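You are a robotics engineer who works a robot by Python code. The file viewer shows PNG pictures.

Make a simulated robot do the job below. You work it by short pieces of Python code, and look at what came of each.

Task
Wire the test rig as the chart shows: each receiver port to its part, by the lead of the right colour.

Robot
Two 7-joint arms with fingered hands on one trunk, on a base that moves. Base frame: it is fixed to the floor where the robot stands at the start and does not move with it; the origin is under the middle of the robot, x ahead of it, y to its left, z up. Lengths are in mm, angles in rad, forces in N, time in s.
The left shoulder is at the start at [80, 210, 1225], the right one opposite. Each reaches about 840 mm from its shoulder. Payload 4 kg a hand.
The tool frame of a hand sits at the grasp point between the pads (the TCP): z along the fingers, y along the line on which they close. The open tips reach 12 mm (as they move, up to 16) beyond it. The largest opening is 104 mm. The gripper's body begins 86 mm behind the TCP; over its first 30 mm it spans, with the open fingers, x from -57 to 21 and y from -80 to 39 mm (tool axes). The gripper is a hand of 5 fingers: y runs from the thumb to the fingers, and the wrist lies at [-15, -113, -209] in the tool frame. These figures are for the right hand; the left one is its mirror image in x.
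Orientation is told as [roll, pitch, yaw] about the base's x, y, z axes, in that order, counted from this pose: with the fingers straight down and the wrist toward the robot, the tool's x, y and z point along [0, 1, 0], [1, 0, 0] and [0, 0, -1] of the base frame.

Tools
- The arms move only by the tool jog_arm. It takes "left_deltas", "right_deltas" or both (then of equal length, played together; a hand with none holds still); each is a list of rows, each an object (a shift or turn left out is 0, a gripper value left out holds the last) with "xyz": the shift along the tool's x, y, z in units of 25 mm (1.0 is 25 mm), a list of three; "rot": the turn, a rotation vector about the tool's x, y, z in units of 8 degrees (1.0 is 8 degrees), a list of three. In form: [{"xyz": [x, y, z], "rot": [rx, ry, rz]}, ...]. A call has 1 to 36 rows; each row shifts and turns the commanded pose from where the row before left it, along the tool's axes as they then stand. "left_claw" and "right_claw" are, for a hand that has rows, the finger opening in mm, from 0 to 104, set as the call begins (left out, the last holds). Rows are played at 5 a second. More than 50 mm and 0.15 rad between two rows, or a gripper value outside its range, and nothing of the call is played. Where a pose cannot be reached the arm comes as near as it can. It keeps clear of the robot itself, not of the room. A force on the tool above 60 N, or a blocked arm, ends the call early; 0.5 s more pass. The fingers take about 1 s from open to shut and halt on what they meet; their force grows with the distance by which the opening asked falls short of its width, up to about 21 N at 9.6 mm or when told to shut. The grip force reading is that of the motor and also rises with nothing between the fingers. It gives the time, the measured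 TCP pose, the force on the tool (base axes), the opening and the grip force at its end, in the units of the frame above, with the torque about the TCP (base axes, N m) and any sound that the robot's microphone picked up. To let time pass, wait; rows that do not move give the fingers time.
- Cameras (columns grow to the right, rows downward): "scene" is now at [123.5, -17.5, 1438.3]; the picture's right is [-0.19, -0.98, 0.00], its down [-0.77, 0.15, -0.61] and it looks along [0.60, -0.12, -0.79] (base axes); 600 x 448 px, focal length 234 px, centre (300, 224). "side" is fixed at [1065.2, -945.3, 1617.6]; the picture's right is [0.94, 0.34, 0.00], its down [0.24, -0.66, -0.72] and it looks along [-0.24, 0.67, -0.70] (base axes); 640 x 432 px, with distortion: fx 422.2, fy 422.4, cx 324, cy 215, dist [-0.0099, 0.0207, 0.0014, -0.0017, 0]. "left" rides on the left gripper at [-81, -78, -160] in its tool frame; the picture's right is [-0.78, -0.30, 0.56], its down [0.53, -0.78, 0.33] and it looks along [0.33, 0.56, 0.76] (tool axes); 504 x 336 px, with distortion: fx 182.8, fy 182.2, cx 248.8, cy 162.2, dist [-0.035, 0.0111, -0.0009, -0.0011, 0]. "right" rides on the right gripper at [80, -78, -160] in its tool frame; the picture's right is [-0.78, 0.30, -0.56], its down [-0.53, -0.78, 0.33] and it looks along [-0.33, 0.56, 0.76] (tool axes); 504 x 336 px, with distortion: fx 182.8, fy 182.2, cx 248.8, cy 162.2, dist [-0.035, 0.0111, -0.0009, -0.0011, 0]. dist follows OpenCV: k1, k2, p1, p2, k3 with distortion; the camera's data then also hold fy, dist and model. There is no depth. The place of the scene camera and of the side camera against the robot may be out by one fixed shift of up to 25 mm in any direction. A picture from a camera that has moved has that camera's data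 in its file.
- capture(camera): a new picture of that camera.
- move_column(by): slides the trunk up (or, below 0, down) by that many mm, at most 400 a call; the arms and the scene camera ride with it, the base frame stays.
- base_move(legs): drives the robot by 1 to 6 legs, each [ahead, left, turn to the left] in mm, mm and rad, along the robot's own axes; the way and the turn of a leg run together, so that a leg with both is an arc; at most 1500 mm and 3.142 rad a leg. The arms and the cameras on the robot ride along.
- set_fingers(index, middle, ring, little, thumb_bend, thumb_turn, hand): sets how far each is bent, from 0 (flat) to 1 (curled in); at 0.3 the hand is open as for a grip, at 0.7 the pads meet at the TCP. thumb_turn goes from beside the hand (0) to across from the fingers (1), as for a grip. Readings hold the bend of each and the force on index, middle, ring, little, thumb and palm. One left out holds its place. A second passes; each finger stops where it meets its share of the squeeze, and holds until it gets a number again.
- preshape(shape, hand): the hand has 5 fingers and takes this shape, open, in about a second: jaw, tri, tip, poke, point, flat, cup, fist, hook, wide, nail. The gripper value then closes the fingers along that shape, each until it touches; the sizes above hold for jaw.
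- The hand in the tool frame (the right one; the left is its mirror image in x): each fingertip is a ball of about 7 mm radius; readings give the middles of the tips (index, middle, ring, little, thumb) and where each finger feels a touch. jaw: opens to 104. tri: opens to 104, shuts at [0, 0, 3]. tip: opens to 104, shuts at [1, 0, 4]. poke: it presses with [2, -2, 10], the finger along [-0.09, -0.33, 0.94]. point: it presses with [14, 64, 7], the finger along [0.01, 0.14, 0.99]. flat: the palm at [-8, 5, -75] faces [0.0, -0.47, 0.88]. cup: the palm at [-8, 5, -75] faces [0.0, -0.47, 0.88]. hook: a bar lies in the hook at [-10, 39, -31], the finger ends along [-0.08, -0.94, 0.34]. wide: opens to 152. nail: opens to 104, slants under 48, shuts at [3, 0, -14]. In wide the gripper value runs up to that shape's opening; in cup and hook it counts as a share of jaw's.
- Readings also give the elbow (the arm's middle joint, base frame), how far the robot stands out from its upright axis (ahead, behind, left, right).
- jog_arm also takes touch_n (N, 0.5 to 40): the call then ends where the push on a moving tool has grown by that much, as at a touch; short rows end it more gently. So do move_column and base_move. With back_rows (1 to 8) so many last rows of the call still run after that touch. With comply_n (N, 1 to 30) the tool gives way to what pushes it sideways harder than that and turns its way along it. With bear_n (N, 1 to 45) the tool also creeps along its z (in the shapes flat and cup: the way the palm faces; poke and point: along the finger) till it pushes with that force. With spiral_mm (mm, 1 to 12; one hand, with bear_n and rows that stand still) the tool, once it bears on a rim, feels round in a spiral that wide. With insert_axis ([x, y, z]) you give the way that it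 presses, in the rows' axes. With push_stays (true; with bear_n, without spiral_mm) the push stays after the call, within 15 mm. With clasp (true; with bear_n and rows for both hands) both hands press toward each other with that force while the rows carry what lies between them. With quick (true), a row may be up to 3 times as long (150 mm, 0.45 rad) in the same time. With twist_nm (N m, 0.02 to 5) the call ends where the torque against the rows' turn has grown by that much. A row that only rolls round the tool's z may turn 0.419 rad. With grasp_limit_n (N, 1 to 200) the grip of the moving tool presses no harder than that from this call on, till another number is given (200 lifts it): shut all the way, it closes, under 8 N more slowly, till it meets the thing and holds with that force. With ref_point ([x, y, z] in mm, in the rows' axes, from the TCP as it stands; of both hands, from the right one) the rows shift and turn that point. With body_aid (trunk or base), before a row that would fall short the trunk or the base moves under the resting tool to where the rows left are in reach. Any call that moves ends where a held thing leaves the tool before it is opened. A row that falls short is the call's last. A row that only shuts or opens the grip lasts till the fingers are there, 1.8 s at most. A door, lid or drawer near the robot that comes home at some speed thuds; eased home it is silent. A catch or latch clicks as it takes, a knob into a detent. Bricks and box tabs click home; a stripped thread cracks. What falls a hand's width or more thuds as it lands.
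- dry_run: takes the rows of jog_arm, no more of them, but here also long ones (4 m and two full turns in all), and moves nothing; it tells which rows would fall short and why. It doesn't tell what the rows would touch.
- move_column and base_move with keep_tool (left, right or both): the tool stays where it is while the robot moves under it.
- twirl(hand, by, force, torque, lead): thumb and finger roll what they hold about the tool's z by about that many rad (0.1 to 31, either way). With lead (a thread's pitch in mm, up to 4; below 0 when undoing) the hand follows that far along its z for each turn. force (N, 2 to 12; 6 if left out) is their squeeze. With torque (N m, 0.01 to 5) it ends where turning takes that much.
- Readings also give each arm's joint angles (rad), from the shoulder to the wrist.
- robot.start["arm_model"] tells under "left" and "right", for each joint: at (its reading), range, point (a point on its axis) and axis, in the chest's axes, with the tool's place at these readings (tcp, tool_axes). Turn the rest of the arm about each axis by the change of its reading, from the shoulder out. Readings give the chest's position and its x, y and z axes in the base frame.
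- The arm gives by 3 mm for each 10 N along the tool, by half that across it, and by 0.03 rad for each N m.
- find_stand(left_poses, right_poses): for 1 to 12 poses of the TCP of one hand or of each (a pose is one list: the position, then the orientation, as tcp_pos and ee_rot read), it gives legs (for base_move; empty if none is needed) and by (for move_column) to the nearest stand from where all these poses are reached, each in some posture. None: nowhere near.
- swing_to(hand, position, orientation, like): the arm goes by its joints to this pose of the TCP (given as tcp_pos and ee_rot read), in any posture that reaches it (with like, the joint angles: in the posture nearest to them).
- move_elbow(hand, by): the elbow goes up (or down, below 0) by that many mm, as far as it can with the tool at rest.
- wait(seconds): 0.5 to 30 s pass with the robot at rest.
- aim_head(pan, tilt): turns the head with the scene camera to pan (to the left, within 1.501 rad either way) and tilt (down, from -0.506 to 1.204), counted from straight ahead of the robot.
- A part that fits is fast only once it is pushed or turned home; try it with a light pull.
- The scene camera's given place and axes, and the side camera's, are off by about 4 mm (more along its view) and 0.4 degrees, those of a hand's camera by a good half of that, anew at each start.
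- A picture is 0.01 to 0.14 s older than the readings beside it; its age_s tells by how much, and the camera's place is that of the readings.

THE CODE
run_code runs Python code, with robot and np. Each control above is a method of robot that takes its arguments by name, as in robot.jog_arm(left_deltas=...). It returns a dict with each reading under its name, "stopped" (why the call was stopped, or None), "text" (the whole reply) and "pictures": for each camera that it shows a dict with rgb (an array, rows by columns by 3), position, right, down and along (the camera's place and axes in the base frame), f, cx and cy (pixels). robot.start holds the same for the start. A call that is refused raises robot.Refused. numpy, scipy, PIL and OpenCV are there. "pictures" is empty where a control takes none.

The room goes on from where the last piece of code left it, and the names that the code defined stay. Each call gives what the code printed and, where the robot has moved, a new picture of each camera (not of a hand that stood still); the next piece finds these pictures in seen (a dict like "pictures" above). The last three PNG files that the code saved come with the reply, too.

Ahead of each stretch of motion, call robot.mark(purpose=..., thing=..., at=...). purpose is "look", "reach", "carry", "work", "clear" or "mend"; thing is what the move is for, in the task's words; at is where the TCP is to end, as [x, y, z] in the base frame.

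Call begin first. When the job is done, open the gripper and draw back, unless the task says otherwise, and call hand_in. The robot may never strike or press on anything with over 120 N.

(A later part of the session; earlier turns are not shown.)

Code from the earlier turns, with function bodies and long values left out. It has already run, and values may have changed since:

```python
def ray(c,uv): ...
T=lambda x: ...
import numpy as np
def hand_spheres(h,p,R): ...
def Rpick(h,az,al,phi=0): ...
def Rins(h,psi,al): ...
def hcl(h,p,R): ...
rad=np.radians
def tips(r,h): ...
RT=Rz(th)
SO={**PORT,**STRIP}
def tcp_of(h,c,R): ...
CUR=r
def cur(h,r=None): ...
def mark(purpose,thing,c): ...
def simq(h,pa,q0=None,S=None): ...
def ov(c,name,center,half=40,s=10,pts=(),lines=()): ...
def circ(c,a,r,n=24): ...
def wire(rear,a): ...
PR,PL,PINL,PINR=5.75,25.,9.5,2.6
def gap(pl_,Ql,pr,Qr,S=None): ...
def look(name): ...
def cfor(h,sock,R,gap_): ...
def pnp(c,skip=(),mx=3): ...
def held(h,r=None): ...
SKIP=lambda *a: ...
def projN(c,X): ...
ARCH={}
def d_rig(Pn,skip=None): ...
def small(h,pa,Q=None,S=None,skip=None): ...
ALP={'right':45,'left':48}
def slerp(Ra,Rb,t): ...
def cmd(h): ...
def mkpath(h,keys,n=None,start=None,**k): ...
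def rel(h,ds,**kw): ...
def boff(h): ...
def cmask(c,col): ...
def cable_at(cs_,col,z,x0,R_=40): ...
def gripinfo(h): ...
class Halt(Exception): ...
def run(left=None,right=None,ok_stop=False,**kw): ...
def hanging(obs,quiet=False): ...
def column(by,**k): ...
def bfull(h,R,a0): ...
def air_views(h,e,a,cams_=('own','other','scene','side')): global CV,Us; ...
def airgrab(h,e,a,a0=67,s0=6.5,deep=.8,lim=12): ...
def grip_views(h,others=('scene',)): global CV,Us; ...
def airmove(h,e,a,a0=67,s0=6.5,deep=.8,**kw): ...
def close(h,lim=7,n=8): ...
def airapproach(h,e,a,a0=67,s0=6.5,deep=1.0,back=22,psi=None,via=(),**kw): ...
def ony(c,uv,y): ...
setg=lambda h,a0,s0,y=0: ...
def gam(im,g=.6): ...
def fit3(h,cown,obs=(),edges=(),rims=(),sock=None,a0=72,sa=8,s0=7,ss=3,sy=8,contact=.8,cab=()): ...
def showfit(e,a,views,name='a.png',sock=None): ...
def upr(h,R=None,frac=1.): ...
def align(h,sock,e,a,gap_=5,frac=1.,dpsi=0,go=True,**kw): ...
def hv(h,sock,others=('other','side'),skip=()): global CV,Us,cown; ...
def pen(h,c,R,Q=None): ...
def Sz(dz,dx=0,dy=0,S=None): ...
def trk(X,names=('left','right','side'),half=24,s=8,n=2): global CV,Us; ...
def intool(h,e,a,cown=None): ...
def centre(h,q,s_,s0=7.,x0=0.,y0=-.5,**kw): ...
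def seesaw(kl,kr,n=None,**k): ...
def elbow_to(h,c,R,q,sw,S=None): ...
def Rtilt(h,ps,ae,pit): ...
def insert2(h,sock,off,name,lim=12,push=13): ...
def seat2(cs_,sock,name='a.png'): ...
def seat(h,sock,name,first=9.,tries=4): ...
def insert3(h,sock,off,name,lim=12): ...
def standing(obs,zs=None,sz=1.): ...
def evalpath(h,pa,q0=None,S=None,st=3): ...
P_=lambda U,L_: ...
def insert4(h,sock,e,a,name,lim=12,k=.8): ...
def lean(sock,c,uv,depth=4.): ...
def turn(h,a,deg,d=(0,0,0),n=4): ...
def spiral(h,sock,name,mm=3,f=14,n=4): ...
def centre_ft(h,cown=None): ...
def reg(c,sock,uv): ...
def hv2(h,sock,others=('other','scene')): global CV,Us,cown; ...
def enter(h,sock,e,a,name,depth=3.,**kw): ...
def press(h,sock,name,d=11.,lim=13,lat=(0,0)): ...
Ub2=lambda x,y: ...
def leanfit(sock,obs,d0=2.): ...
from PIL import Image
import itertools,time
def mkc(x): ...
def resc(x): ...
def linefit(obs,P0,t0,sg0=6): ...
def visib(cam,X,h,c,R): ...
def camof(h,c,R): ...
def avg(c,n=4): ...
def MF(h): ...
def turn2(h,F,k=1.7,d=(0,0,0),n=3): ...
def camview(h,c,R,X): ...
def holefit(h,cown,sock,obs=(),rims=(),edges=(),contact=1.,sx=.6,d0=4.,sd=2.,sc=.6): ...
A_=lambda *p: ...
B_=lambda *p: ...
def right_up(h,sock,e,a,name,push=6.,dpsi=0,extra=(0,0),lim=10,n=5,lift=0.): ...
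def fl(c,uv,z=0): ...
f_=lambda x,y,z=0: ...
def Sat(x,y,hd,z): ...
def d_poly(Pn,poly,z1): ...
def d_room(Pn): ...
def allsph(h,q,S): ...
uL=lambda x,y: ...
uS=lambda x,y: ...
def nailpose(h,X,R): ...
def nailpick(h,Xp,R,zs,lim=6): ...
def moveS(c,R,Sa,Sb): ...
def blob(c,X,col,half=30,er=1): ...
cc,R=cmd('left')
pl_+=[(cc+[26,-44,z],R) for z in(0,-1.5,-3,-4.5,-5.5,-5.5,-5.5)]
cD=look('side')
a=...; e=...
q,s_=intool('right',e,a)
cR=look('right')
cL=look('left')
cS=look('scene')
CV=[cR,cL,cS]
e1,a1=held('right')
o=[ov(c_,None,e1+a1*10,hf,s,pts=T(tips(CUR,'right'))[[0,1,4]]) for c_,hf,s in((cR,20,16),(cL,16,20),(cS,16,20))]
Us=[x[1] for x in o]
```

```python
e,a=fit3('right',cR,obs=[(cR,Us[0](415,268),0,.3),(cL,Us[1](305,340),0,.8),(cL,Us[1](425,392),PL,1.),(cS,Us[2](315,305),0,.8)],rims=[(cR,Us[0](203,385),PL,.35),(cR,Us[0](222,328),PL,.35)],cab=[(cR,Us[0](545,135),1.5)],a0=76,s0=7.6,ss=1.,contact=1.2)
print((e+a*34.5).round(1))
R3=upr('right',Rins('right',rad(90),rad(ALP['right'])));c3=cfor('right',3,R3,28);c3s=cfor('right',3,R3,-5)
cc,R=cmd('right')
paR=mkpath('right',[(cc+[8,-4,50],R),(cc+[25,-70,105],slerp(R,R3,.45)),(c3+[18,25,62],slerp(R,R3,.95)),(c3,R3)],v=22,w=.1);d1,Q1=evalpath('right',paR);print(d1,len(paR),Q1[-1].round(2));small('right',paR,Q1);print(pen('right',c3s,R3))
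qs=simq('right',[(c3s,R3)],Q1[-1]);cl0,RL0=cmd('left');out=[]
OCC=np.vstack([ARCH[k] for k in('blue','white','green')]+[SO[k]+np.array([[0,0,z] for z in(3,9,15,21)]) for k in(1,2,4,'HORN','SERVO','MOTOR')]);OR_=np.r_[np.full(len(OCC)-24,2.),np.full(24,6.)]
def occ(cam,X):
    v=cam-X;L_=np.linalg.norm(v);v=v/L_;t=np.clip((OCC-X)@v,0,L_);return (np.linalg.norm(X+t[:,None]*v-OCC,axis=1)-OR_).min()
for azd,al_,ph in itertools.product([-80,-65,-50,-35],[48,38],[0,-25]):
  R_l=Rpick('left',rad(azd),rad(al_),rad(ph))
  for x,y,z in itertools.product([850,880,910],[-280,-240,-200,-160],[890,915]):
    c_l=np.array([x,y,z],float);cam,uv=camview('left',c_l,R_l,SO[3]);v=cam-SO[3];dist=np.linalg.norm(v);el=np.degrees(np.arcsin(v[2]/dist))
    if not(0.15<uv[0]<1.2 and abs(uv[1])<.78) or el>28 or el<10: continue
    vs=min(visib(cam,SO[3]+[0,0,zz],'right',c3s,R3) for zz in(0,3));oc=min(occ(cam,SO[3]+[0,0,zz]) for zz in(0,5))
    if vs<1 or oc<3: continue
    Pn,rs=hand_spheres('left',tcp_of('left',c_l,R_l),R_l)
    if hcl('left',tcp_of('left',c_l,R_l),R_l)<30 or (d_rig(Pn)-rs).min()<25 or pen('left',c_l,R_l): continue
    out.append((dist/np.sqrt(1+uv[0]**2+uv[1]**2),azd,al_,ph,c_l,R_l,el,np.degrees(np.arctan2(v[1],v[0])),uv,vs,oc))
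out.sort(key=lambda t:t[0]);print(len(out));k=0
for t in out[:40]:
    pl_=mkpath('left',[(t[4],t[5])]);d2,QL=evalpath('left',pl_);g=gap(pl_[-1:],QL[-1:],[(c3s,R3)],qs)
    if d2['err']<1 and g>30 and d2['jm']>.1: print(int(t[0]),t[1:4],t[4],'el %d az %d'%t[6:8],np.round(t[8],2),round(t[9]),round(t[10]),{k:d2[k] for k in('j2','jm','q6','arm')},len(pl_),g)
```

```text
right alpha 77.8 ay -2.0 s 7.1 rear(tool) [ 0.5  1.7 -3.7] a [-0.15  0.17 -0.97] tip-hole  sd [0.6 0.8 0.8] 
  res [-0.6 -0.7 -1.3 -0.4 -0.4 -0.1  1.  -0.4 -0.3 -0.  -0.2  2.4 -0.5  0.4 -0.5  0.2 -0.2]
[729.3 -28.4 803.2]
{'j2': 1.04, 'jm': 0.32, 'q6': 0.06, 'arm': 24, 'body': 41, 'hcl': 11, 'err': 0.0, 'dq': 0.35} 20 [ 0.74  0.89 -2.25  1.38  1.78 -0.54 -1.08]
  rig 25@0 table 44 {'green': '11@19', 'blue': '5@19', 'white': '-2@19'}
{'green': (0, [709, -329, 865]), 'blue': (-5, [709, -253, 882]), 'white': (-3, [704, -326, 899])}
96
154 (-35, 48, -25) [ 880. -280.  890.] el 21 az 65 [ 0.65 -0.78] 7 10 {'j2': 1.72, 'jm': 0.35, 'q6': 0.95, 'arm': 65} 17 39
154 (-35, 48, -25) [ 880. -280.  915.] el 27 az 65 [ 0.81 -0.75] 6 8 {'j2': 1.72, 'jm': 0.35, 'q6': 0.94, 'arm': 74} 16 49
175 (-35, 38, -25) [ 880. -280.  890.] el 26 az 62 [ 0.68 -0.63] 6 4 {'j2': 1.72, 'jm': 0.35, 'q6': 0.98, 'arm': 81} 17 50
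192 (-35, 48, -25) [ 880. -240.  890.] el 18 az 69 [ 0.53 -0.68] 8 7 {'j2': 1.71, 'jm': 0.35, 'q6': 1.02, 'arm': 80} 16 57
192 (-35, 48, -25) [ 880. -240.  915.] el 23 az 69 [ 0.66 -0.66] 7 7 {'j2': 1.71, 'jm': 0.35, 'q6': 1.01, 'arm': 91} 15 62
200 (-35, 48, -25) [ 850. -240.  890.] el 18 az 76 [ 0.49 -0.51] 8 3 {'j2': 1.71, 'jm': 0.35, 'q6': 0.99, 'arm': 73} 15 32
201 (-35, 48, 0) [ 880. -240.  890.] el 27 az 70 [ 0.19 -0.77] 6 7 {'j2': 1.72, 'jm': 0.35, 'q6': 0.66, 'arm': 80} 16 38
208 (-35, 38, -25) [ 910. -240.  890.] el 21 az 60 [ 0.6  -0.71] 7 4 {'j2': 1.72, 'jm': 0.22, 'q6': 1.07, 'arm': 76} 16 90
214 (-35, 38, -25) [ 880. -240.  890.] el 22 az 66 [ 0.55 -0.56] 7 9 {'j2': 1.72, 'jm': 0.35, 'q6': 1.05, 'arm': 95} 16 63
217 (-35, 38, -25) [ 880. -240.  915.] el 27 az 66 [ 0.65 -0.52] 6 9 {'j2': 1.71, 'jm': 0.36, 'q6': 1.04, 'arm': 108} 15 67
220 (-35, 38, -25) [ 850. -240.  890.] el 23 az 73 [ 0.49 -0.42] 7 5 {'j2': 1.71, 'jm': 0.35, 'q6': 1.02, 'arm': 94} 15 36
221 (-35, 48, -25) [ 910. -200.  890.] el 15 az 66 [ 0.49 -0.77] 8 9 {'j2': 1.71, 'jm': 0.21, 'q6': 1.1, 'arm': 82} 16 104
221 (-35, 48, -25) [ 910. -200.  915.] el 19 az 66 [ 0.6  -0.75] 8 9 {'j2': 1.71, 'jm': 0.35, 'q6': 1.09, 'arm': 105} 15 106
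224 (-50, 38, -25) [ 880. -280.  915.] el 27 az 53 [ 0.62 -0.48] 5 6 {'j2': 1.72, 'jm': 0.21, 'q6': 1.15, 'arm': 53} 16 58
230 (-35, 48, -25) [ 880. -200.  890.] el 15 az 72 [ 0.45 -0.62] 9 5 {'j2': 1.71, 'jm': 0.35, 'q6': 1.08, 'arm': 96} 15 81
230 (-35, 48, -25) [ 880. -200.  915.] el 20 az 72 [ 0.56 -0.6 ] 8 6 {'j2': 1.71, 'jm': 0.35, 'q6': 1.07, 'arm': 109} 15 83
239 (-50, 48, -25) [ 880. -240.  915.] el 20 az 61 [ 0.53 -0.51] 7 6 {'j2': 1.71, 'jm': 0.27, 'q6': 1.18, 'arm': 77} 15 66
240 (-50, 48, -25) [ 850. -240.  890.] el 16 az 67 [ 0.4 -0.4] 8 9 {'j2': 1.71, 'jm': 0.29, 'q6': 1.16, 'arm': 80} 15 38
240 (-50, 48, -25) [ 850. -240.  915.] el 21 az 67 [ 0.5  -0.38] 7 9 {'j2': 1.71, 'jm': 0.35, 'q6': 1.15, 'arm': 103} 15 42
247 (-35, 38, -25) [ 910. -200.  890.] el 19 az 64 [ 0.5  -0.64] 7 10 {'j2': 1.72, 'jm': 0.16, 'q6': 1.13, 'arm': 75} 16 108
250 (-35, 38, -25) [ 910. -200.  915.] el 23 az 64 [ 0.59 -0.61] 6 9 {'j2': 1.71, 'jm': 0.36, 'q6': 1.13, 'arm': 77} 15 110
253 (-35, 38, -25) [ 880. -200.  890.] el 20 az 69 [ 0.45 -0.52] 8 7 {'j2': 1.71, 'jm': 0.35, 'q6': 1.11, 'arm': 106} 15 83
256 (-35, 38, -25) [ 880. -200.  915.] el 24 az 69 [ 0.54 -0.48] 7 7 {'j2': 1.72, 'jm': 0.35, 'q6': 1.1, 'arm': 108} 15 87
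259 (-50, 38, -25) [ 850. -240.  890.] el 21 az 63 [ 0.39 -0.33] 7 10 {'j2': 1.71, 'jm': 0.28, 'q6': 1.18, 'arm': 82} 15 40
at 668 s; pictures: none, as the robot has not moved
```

```python
WP=np.array([672,-245,925.]);L0=115.
def needlen(c_l,R_l):
    p=c_l+R_l@np.array([10,-1,-17.]);t=R_l[:,0];d=WP-p;D_=np.linalg.norm(d);ang=np.arccos(t@d/D_);return L0+D_+35*(ang-np.sin(ang))
out=[]
for azd,al_,ph in itertools.product([-110,-95,-80,-65,-50],[48,38,25],[0,-25]):
  R_l=Rpick('left',rad(azd),rad(al_),rad(ph))
  for x,y,z in itertools.product([780,810,840],[-220,-190,-160,-130],[900,925,950]):
    c_l=np.array([x,y,z],float);cam,uv=camview('left',c_l,R_l,SO[3]);v=cam-SO[3];dist=np.linalg.norm(v);el=np.degrees(np.arcsin(v[2]/dist))
    if not(0.17<uv[0]<1.2 and abs(uv[1])<.78) or el>31 or el<10 or needlen(c_l,R_l)>335: continue
    vs=min(visib(cam,SO[3]+[0,0,zz],'right',c3s,R3) for zz in(0,3));oc=min(occ(cam,SO[3]+[0,0,zz]) for zz in(0,5))
    if vs<1 or oc<2: continue
    Pn,rs=hand_spheres('left',tcp_of('left',c_l,R_l),R_l)
    if hcl('left',tcp_of('left',c_l,R_l),R_l)<30 or (d_rig(Pn)-rs).min()<25 or pen('left',c_l,R_l): continue
    out.append((dist/np.sqrt(1+uv[0]**2+uv[1]**2),azd,al_,ph,c_l,R_l,el,np.degrees(np.arctan2(v[1],v[0])),uv,vs,oc))
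out.sort(key=lambda t:t[0]);print(len(out));k=0
for t in out[:30]:
    pl_=mkpath('left',[(t[4],t[5])]);d2,QL=evalpath('left',pl_);g=gap(pl_[-1:],QL[-1:],[(c3s,R3)],qs)
    if d2['err']<1 and g>22 and d2['jm']>.1: print(int(t[0]),t[1:4],t[4],'el %d az %d'%t[6:8],np.round(t[8],2),round(t[9]),round(t[10]),{k:d2[k] for k in('j2','jm','q6','arm')},len(pl_),g,int(needlen(t[4],t[5])))
```

```text
203
261 (-50, 48, -25) [ 810. -220.  900.] el 18 az 76 [ 0.38 -0.22] 9 3 {'j2': 1.71, 'jm': 0.35, 'q6': 1.16, 'arm': 99} 14 30 305
261 (-50, 48, -25) [ 810. -220.  925.] el 22 az 76 [ 0.48 -0.2 ] 8 3 {'j2': 1.71, 'jm': 0.35, 'q6': 1.16, 'arm': 108} 14 34 314
261 (-50, 48, -25) [ 810. -220.  950.] el 27 az 76 [ 0.57 -0.18] 7 3 {'j2': 1.71, 'jm': 0.35, 'q6': 1.16, 'arm': 117} 13 42 326
278 (-50, 48, 0) [ 840. -220.  925.] el 29 az 72 [ 0.22 -0.42] 6 4 {'j2': 1.72, 'jm': 0.35, 'q6': 0.88, 'arm': 114} 14 39 321
278 (-50, 38, -25) [ 810. -220.  900.] el 22 az 73 [ 0.35 -0.16] 7 5 {'j2': 1.71, 'jm': 0.36, 'q6': 1.18, 'arm': 114} 14 30 309
280 (-65, 48, -25) [ 780. -220.  950.] el 26 az 72 [0.5 0. ] 6 5 {'j2': 1.71, 'jm': 0.35, 'q6': 1.27, 'arm': 125} 13 35 290
280 (-65, 48, -25) [ 780. -220.  925.] el 22 az 72 [ 0.41 -0.01] 7 5 {'j2': 1.71, 'jm': 0.35, 'q6': 1.27, 'arm': 117} 14 26 277
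281 (-50, 38, -25) [ 810. -220.  925.] el 27 az 73 [ 0.43 -0.13] 6 5 {'j2': 1.71, 'jm': 0.35, 'q6': 1.17, 'arm': 125} 14 34 316
287 (-65, 48, -25) [ 810. -220.  900.] el 17 az 67 [ 0.34 -0.13] 8 9 {'j2': 1.71, 'jm': 0.24, 'q6': 1.28, 'arm': 91} 14 36 300
287 (-65, 48, -25) [ 810. -220.  925.] el 21 az 67 [ 0.42 -0.11] 7 9 {'j2': 1.71, 'jm': 0.36, 'q6': 1.28, 'arm': 93} 14 36 307
287 (-65, 48, -25) [ 810. -220.  950.] el 25 az 67 [ 0.51 -0.1 ] 6 9 {'j2': 1.71, 'jm': 0.36, 'q6': 1.28, 'arm': 95} 13 44 318
292 (-80, 48, -25) [ 780. -220.  950.] el 25 az 62 [0.47 0.08] 6 5 {'j2': 1.71, 'jm': 0.3, 'q6': 1.35, 'arm': 77} 13 38 282
292 (-80, 48, -25) [ 780. -220.  925.] el 21 az 62 [0.38 0.07] 7 7 {'j2': 1.71, 'jm': 0.25, 'q6': 1.35, 'arm': 75} 14 30 270
296 (-65, 38, -25) [ 780. -220.  925.] el 26 az 69 [0.36 0.04] 6 8 {'j2': 1.71, 'jm': 0.36, 'q6': 1.28, 'arm': 105} 14 26 276
299 (-50, 25, -25) [ 810. -220.  900.] el 28 az 67 [ 0.3  -0.09] 6 9 {'j2': 1.71, 'jm': 0.36, 'q6': 1.21, 'arm': 91} 14 30 311
299 (-65, 38, -25) [ 780. -220.  950.] el 30 az 69 [0.44 0.06] 5 4 {'j2': 1.71, 'jm': 0.36, 'q6': 1.28, 'arm': 107} 13 35 288
301 (-65, 48, 0) [ 780. -220.  925.] el 29 az 74 [ 0.23 -0.13] 6 4 {'j2': 1.72, 'jm': 0.35, 'q6': 1.03, 'arm': 109} 14 25 256
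302 (-65, 38, -25) [ 810. -220.  900.] el 21 az 63 [ 0.29 -0.08] 7 9 {'j2': 1.71, 'jm': 0.27, 'q6': 1.29, 'arm': 73} 14 36 301
305 (-65, 38, -25) [ 810. -220.  925.] el 25 az 63 [ 0.37 -0.05] 6 6 {'j2': 1.71, 'jm': 0.36, 'q6': 1.29, 'arm': 75} 14 36 306
306 (-80, 48, -25) [ 810. -220.  950.] el 24 az 57 [ 0.46 -0.  ] 6 3 {'j2': 1.71, 'jm': 0.18, 'q6': 1.36, 'arm': 46} 13 46 310
306 (-65, 48, 0) [ 810. -220.  925.] el 28 az 68 [ 0.21 -0.22] 6 8 {'j2': 1.71, 'jm': 0.35, 'q6': 1.07, 'arm': 126} 14 33 285
at 668 s; pictures: none, as the robot has not moved
```

```python
R_l=Rpick('left',rad(-65),rad(48),rad(-25));c_l=np.array([800,-205,937.])
cc,R=cmd('right');cl0,RL0=cmd('left')
paR=mkpath('right',[(cc+[8,-4,50],R),(cc+[25,-70,105],slerp(R,R3,.45)),(c3+[26,22,52],slerp(R,R3,.95)),(c3+[13,3,12],R3),(c3,R3)],v=20,w=.1);d1,Q1=evalpath('right',paR);print(d1,len(paR));small('right',paR,Q1)
pl_=mkpath('left',[([715,10,1110],slerp(RL0,R_l,.3)),([775,-70,1010],slerp(RL0,R_l,.75)),(c_l,R_l)],n=len(paR));d2,QL=evalpath('left',pl_);print(d2);small('left',pl_,QL)
g=gap(pl_,QL,paR,Q1);print('gap',g,[int(np.linalg.norm(a_[0]-b_[0])) for a_,b_ in zip(pl_,paR)])
assert g>20 and d1['arm']>15 and d2['err']<1 and d1['err']<1
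mark('carry','red lead to port 3',c3)
r=run(left=pl_,right=paR);gripinfo('right');gripinfo('left')
cR=avg(look('right'),2);cL=avg(look('left'),2);cD=look('side');CV=[cR,cL,cD]
e1,a1=held('right')
o=[ov(c_,None,SO[3]+[0,0,25],hf,s,pts=[SO[k] for k in(2,3,4)],lines=wire(e1,a1)) for c_,hf,s in((cR,32,14),(cL,28,16))];Us=[x[1] for x in o]
Image.fromarray(np.hstack([gam(x[0],.7) for x in o])).save('a.png')
```

```text
{'j2': 1.0, 'jm': 0.32, 'q6': 0.05, 'arm': 24, 'body': 40, 'hcl': 11, 'err': 0.0, 'dq': 0.37} 21
  rig 24@0 table 43 {'green': '11@19', 'blue': '5@19', 'white': '-2@20'}
{'j2': 1.72, 'jm': 0.34, 'q6': 1.4, 'arm': 104, 'body': 132, 'hcl': 93, 'err': 0.0, 'dq': 0.09}
  rig 89@19 table 128 {}
gap 46 [360, 330, 293, 260, 230, 204, 185, 171, 161, 154, 150, 149, 151, 153, 154, 153, 148, 145, 143, 142, 142]
left c [ 800.  -204.8  938.4] sw 80 jm 0.48 armcl 108 F [-1.1  0.3  0.5] w 5.5 ff [5.1, 5.1]
right c [ 706.3 -291.4  879.3] sw 96 jm 0.32 armcl 68 F [-0.5 -0.2  0.6] w 0.3 ff [4.9, 6.7]
  err {'left': [-0.0, 0.2, 1.4], 'right': [2.3, 1.0, 1.0]}
  tips [[9.7, 9.9, 5.0], [-9.2, 6.9, 4.0], [0.4, -9.3, 3.0]] touch [[5.8, 6.4, 4.1], [-4.7, 5.2, 7.0], None, None, [1.8, -4.0, 4.0]] [4.9, 2.8, 0.0, 0.1, 6.7, 0.0]
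  tips [[-4.6, 9.4, -13.3], [9.1, -1.6, -58.4], [-2.3, -13.9, -14.1]] touch [[-3.0, 3.6, -11.9], None, None, None, [-3.1, -7.8, -12.9]] [5.1, 0.0, 0.1, 0.0, 5.1, 0.0]
at 674 s; pictures: scene, right, left, side, a.png
```

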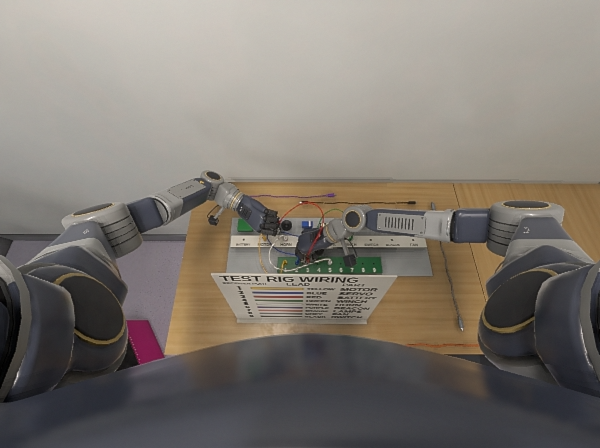

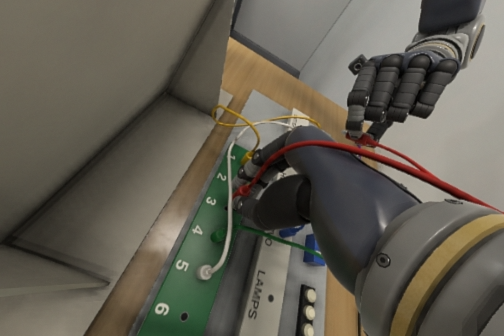

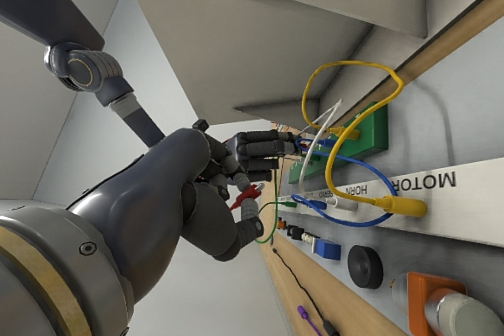

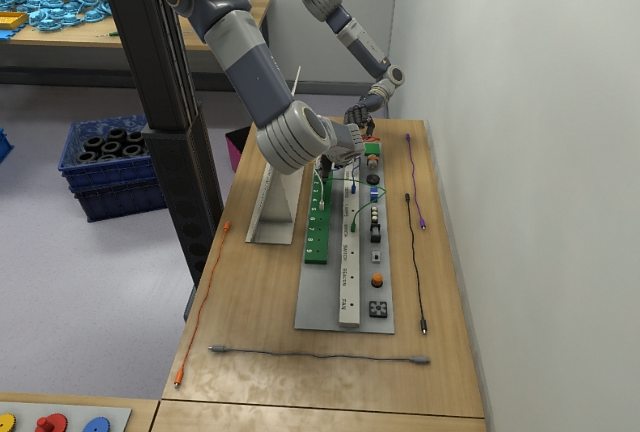

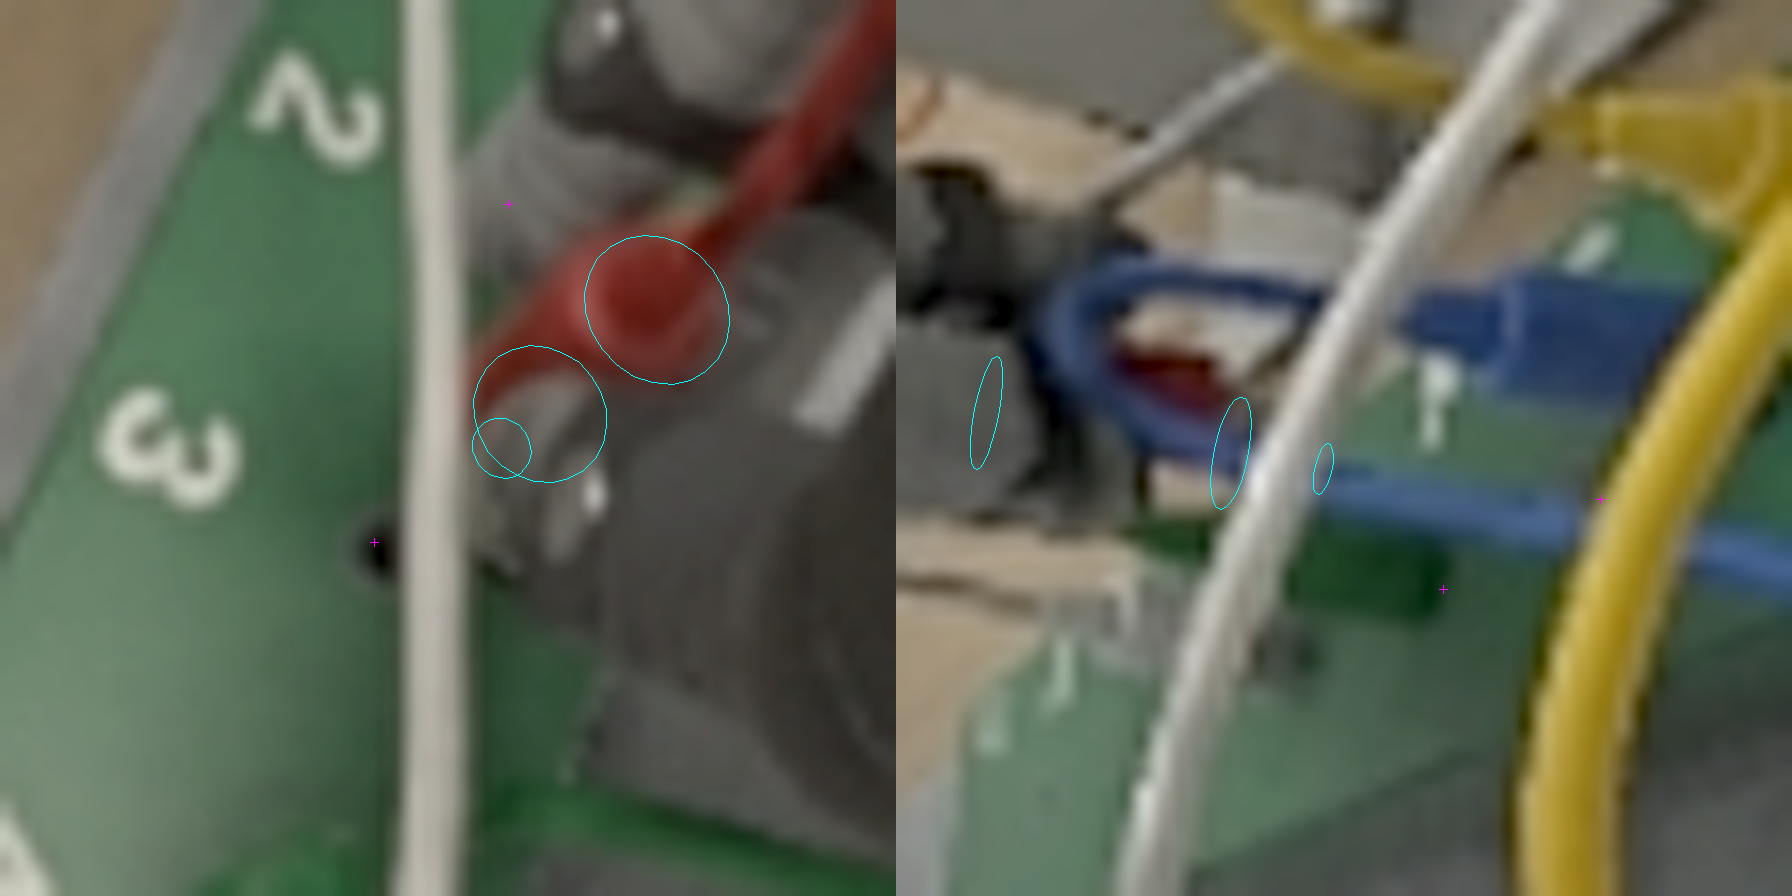

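```python
cown=reg(cR,3,Us[0](385,551))
try: c5=pnp(cR,skip=SKIP(3));print(T(c5['position'])-T(cown['position']))
except Exception as ex: print(ex)
cLr=dict(cL);o_,v_=ray(cL,Us[1](1430-896,570));X=RT@SO[4];cLr['position']=np.array(cL['position'])+(X-o_)-v_*((X-o_)@v_)
e,a=fit3('right',cown,obs=[(cown,Us[0](645,308),0,.3)],rims=[(cown,Us[0](478,360),PL,.4)],edges=[(cown,Us[0](520,305),.4),(cown,Us[0](565,258),.4),(cLr,Us[1](1140-896,342),.8),(cLr,Us[1](1205-896,352),.8)],cab=[(cown,Us[0](775,185),2.)],sock=3,a0=78,sa=3,s0=7.2,ss=.7,sy=4,contact=1.2)
print(centre_ft('right',cown)-SO[3])
cS=avg(look('scene'),2)
Image.fromarray(np.hstack([gam(ov(cown,None,e+a*15,24,16,lines=wire(e,a)+[circ(SO[3],[0,0,1],3)])[0],.7),ov(cS,None,[760,-290,950],48,8)[0]])).save('a.png')
```

```text
reg shift [-1.3  0.4 -0.1]
right holes 2 shift [-1.3  0.6 -0.1] [ 0.1 -1.  -2.6] rms 0.04
[-0.05  0.23  0.01]
right alpha 77.0 ay 2.6 s 7.3 rear(tool) [ 1.8  1.3 -3.7] a [ 0.01  0.08 -1.  ] tip-hole [ 0.1  3.9 29.4] sd [0.6 1.5 0.7] 
  res [-0.7 -1.   0.6  1.3 -0.6 -0.6 -0.2 -0.6  1.7 -0.2  0.5  0.1 -0.3  0.7]
[-1.36  2.13 55.93]
at 674 s; pictures: a.png
```

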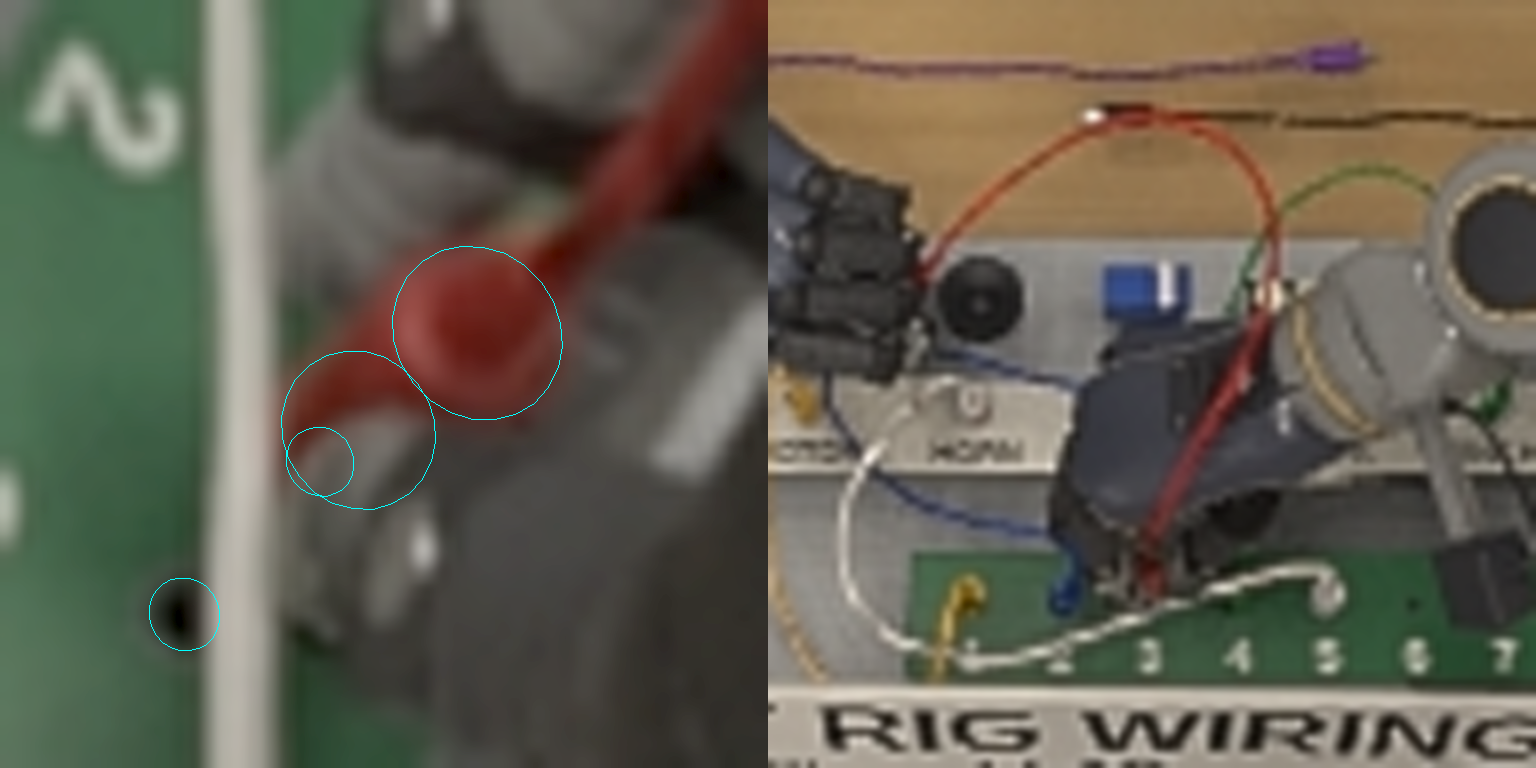

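```python
u0=np.array(Us[0](645,308))
e,a=fit3('right',cown,obs=[(cown,u0,0,.3)],rims=[(cown,u0+[-13.1,7.3],PL,.4),(cown,u0+[-11.8,3.75],PL,.4)],sock=3,a0=77.5,sa=2,s0=7.2,ss=.7,sy=2,contact=1.2)
r,F,d=enter('right',3,e,a,'red',depth=4.5);print(MF('right'));gripinfo('right');print(cur('right')[0]-SO[3])
cR=avg(look('right'),3);cL=avg(look('left'),3);e1,a1=held('right')
o=[ov(cR,None,e1+a1*15,18,18),ov(cL,None,SO[3]+[0,0,10],18,18,lines=[circ(SO[3],[0,0,1],3)]),ov(cR,None,SO[6],18,18,pts=[SO[6]])];Us=[x[1] for x in o]
Image.fromarray(np.hstack([gam(x[0],.6) for x in o])).save('a.png')
```

```text
right alpha 77.6 ay -0.6 s 7.1 rear(tool) [ 1.5  1.3 -3.5] a [-0.    0.03 -1.  ] tip-hole [ 0.   1.9 29. ] sd [0.5 0.9 0.6] 
  res [-0.3 -0.2  0.4 -0.4  2.   0.2  0.2 -0.1  0.1 -0.3]
NOTE ['stopped in row 22 (right hand): touch']
enter: stopped stopped in row 22 (right hand) depth 1.5 F [ 2.4  0.3 -0.1] [5.6, 5.4, 0.1, 0.0, 6.7, 0.0]
None
  tips [[9.7, 9.9, 5.0], [-9.2, 6.9, 4.0], [0.4, -9.3, 3.0]] touch [[6.1, 7.3, 4.1], [-5.2, 4.8, 9.5], None, None, [1.1, -3.8, 3.8]] [5.6, 5.4, 0.1, 0.0, 6.7, 0.0]
[ 0.2  -0.45 25.92]
at 679 s; pictures: scene, right, side, a.png
```

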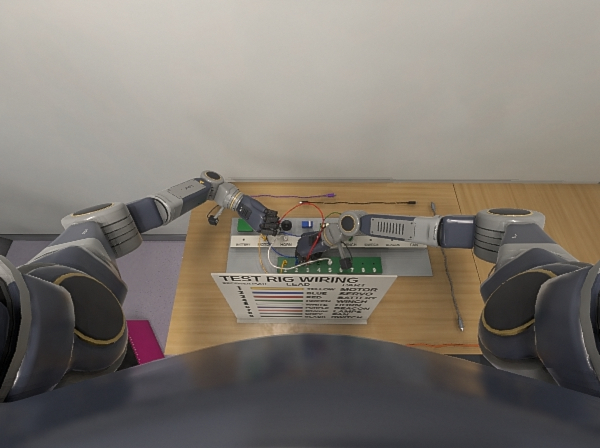

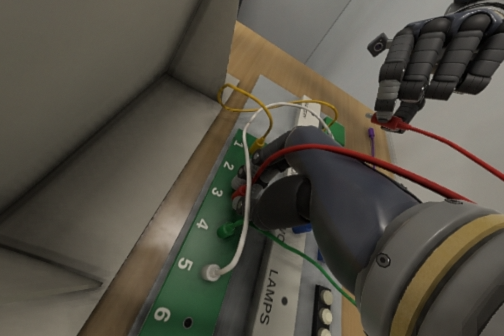

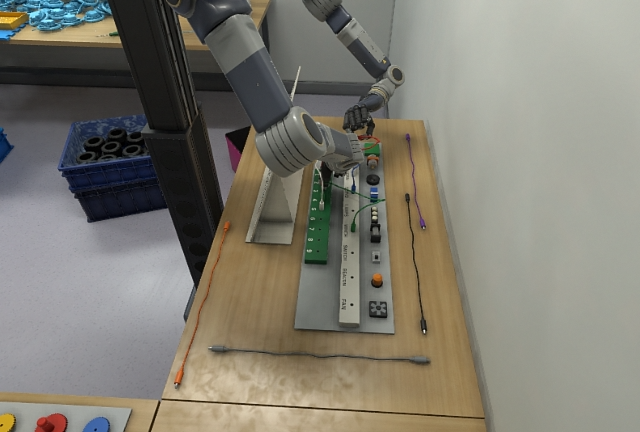

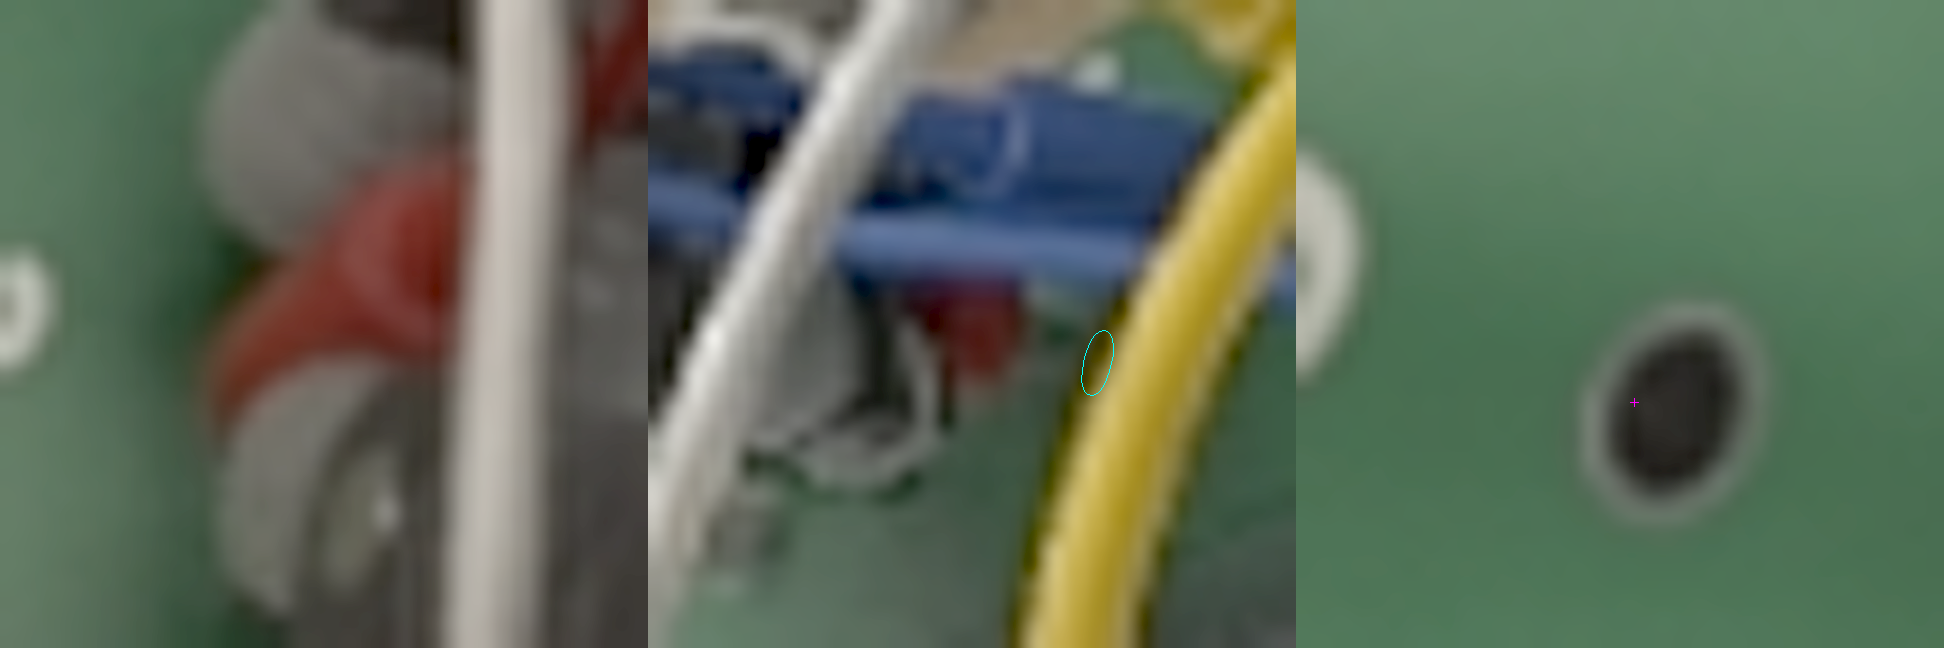

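```python
cown=reg(cR,6,Us[2](1675-1296,412));print(centre_ft('right',cown)-SO[3]);lean(3,cown,Us[0](440,258),1.2)
r=rel('right',[[.65,0,-.4]]*2+[[0,0,-.9]]*4+[[0,0,0]]*3,hs=(),touch_n=5)
print(r['stopped'],MF('right'),T(r['right_ft_force']).round(1),cur('right')[0]-SO[3]);gripinfo('right')
cR=avg(look('right'),3);cL=avg(look('left'),3);e1,a1=held('right')
o=[ov(cR,None,e1+a1*15,18,18),ov(cL,None,SO[3]+[0,0,10],18,18,lines=[circ(SO[3],[0,0,1],3)]),ov(cR,None,SO[6],18,18,pts=[SO[6]])];Us=[x[1] for x in o]
Image.fromarray(np.hstack([gam(x[0],.6) for x in o])).save('a.png')
```

```text
reg shift [-1.9 -0.1 -0.4]
[-2.76  1.74 25.06]
depth 1.2 rear-hole [-1.2  1.  33.3] a [ 0.03 -0.03 -1.  ]
NOTE ['stopped in row 7 (right hand): touch']
stopped in row 7 (right hand): the force on the tool changed by as much as was asked; the commanded pose now lies on the row's line, as far along as the tool got None [-0.6 -0.3  0.6] [ 2.79 -1.55 24.02]
  tips [[9.7, 9.9, 5.0], [-9.2, 6.9, 4.0], [0.4, -9.3, 3.0]] touch [[6.2, 6.3, 3.5], [-5.6, 3.9, 8.3], None, None, [0.8, -4.1, 4.3]] [6.1, 4.3, 0.0, 0.0, 7.2, 0.0]
at 681 s; pictures: scene, side, a.png
```

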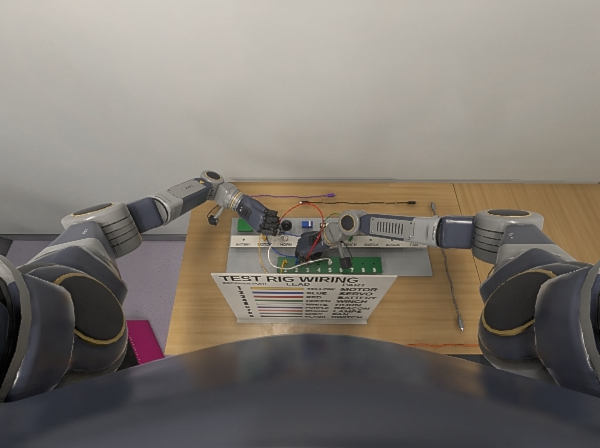

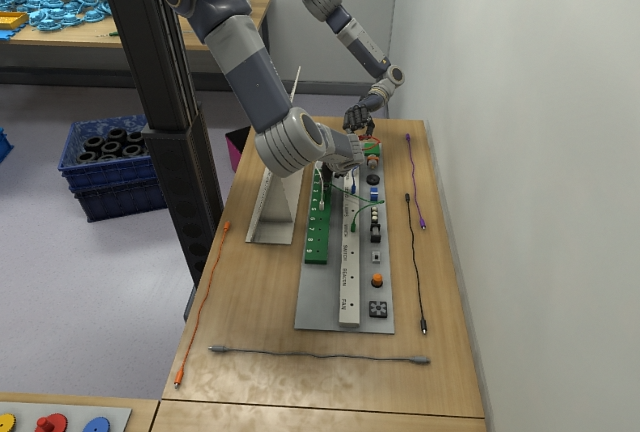

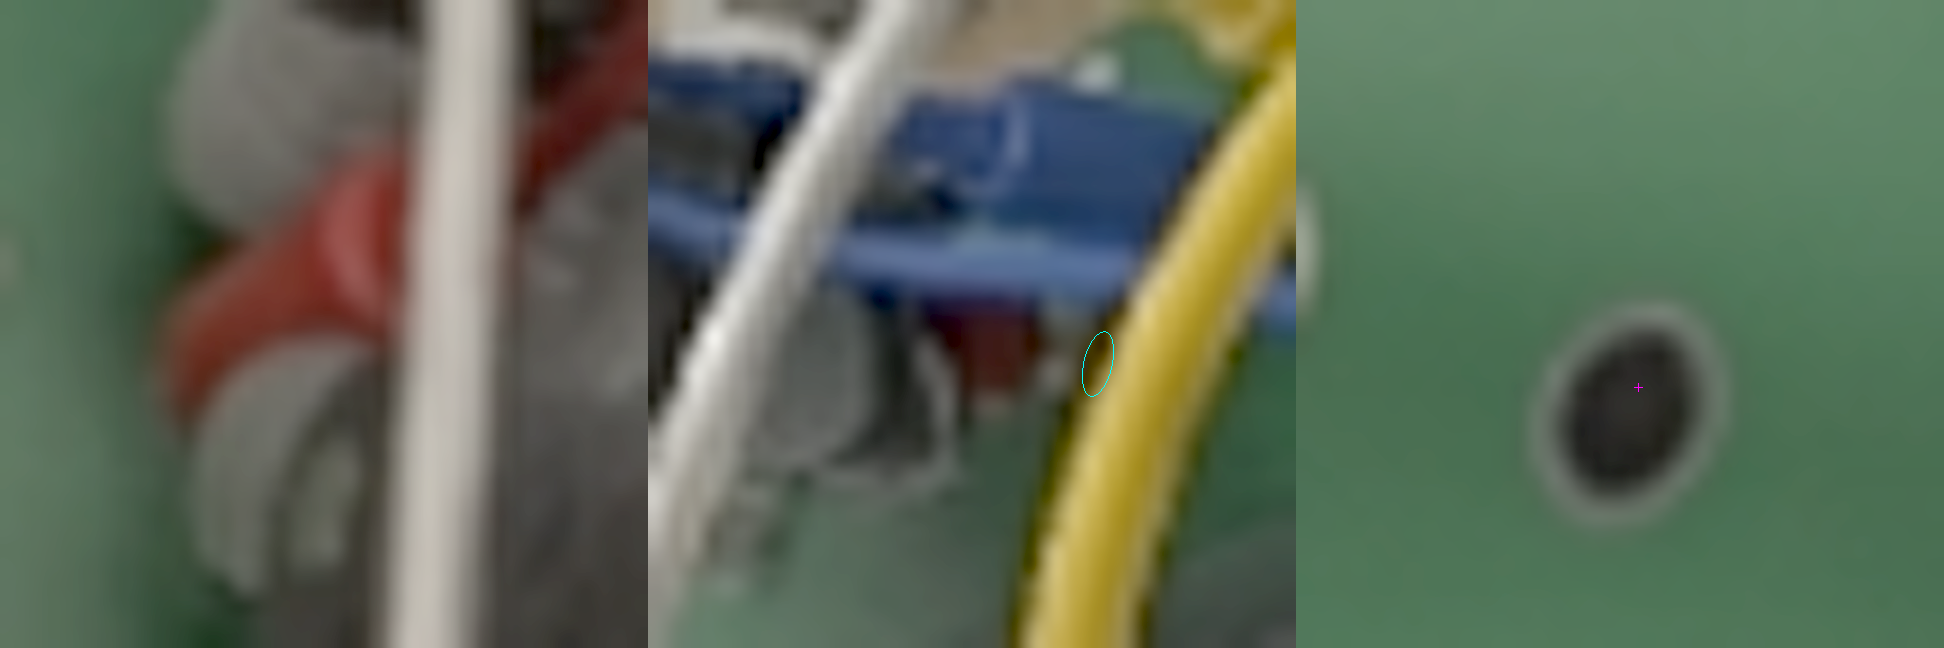

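```python
cown=reg(cR,6,Us[2](1630-1296,412));print(centre_ft('right',cown)-SO[3]);lean(3,cown,Us[0](417,238),3.)
A_=lambda *p:np.array(Us[0](*p))
e,a=holefit('right',cown,3,obs=[(cown,A_(417,238),0,.5)],rims=[(cown,A_(*p),PL,.4) for p in[(163,385),(180,332),(215,295)]]+[(cown,A_(*p),0,.4) for p in[(322,235),(345,298)]],d0=3.,sd=.6,contact=1.2)
showfit(e,a,((cown,18,20),(cL,18,20)),sock=3)
```

```text
reg shift [-0.1  0.9 -0.2]
[ 1.87  1.41 23.36]
depth 3.0 rear-hole [ 1.2  1.5 31.4] a [-0.04 -0.04 -1.  ]
tip-hole [ 0.1 -0.  -3.1] rear-hole [ 1.1  1.4 31.3] lean 3.0 camoff [ 0.1 -0.  -0.1] s 7.4 alpha 80 ay -3 sd [0.47 0.51 0.57 0.02 0.02] 
 res [-0.1  0.4  0.6 -0.6  0.2  0.   0.3  0.5  1.6  0.5  0.2 -0.  -0.2  0.2 -0.  -0.2]
at 681 s; pictures: a.png
```

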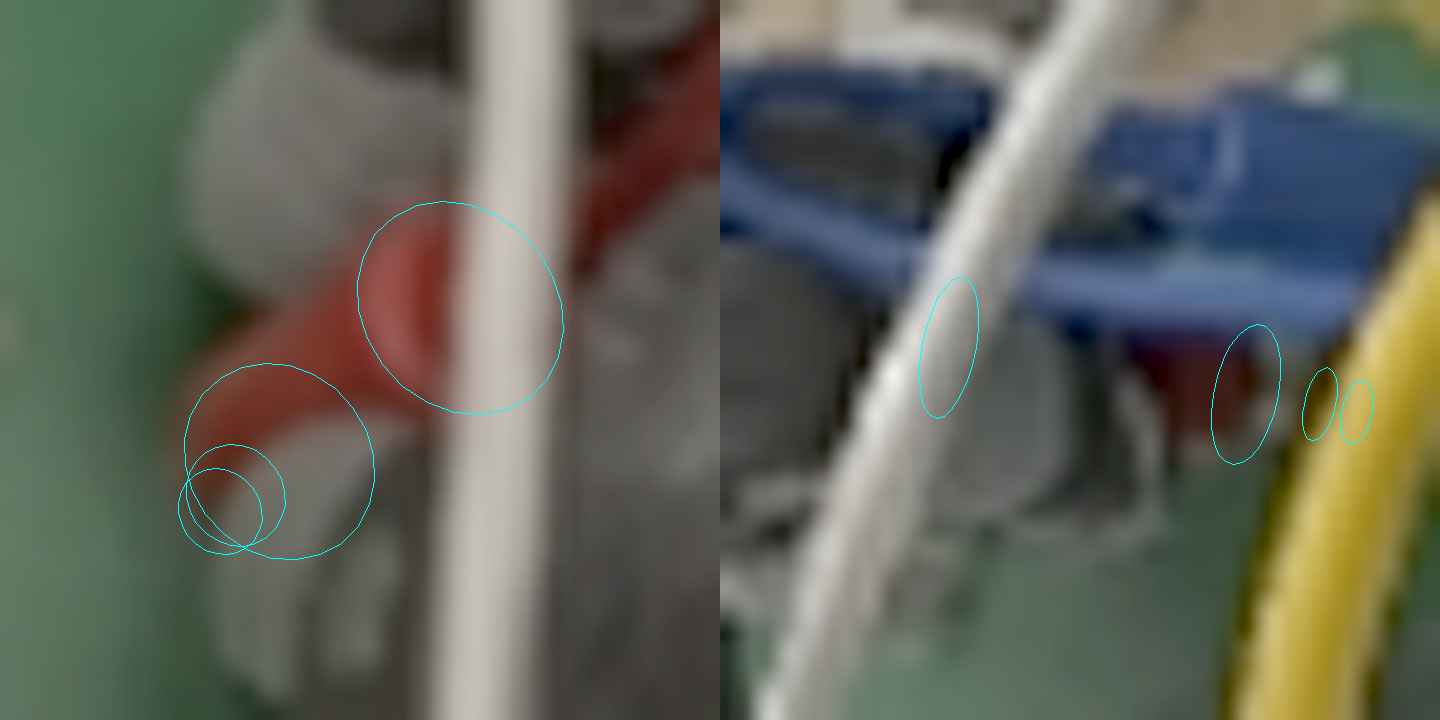

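```python
ok=right_up('right',3,e,a,'red',push=10,dpsi=0,extra=(-.2,-.5),lim=11,n=3);gripinfo('right');gripinfo('left')
cR=avg(look('right'),3);cL=avg(look('left'),3);e1,a1=held('right')
o=[ov(cR,None,e1+a1*15,18,18),ov(cL,None,SO[3]+[0,0,10],18,18,lines=[circ(SO[3],[0,0,1],3)]),ov(cR,None,SO[6],18,18,pts=[SO[6]])];Us=[x[1] for x in o]
Image.fromarray(np.hstack([gam(x[0],.6) for x in o])).save('a.png')
```

```text
move [-1.  -1.7  0. ] hcl 7
NOTE ['heard: snap']
SNAP MF [-0.36 -1.21  7.38] z 16.0 [9.6, 4.1, 0.1, 0.1, 11.2, 0.0] 
  tips [[9.7, 9.9, 5.0], [-10.2, 2.2, 2.1], [-0.7, -6.9, 3.0]] touch [[7.0, 8.7, 3.7], [-4.3, 3.0, 4.7], None, None, [-0.7, -1.8, 3.4]] [9.6, 4.1, 0.1, 0.1, 11.2, 0.0]
  tips [[-3.7, 8.3, -13.8], [9.1, -1.6, -58.4], [-3.0, -13.6, -14.2]] touch [[-3.2, 4.0, -12.2], None, None, None, [-3.2, -8.1, -13.1]] [5.7, 0.0, 0.0, 0.0, 5.6, 0.0]
at 684 s; pictures: scene, right, side, a.png
```

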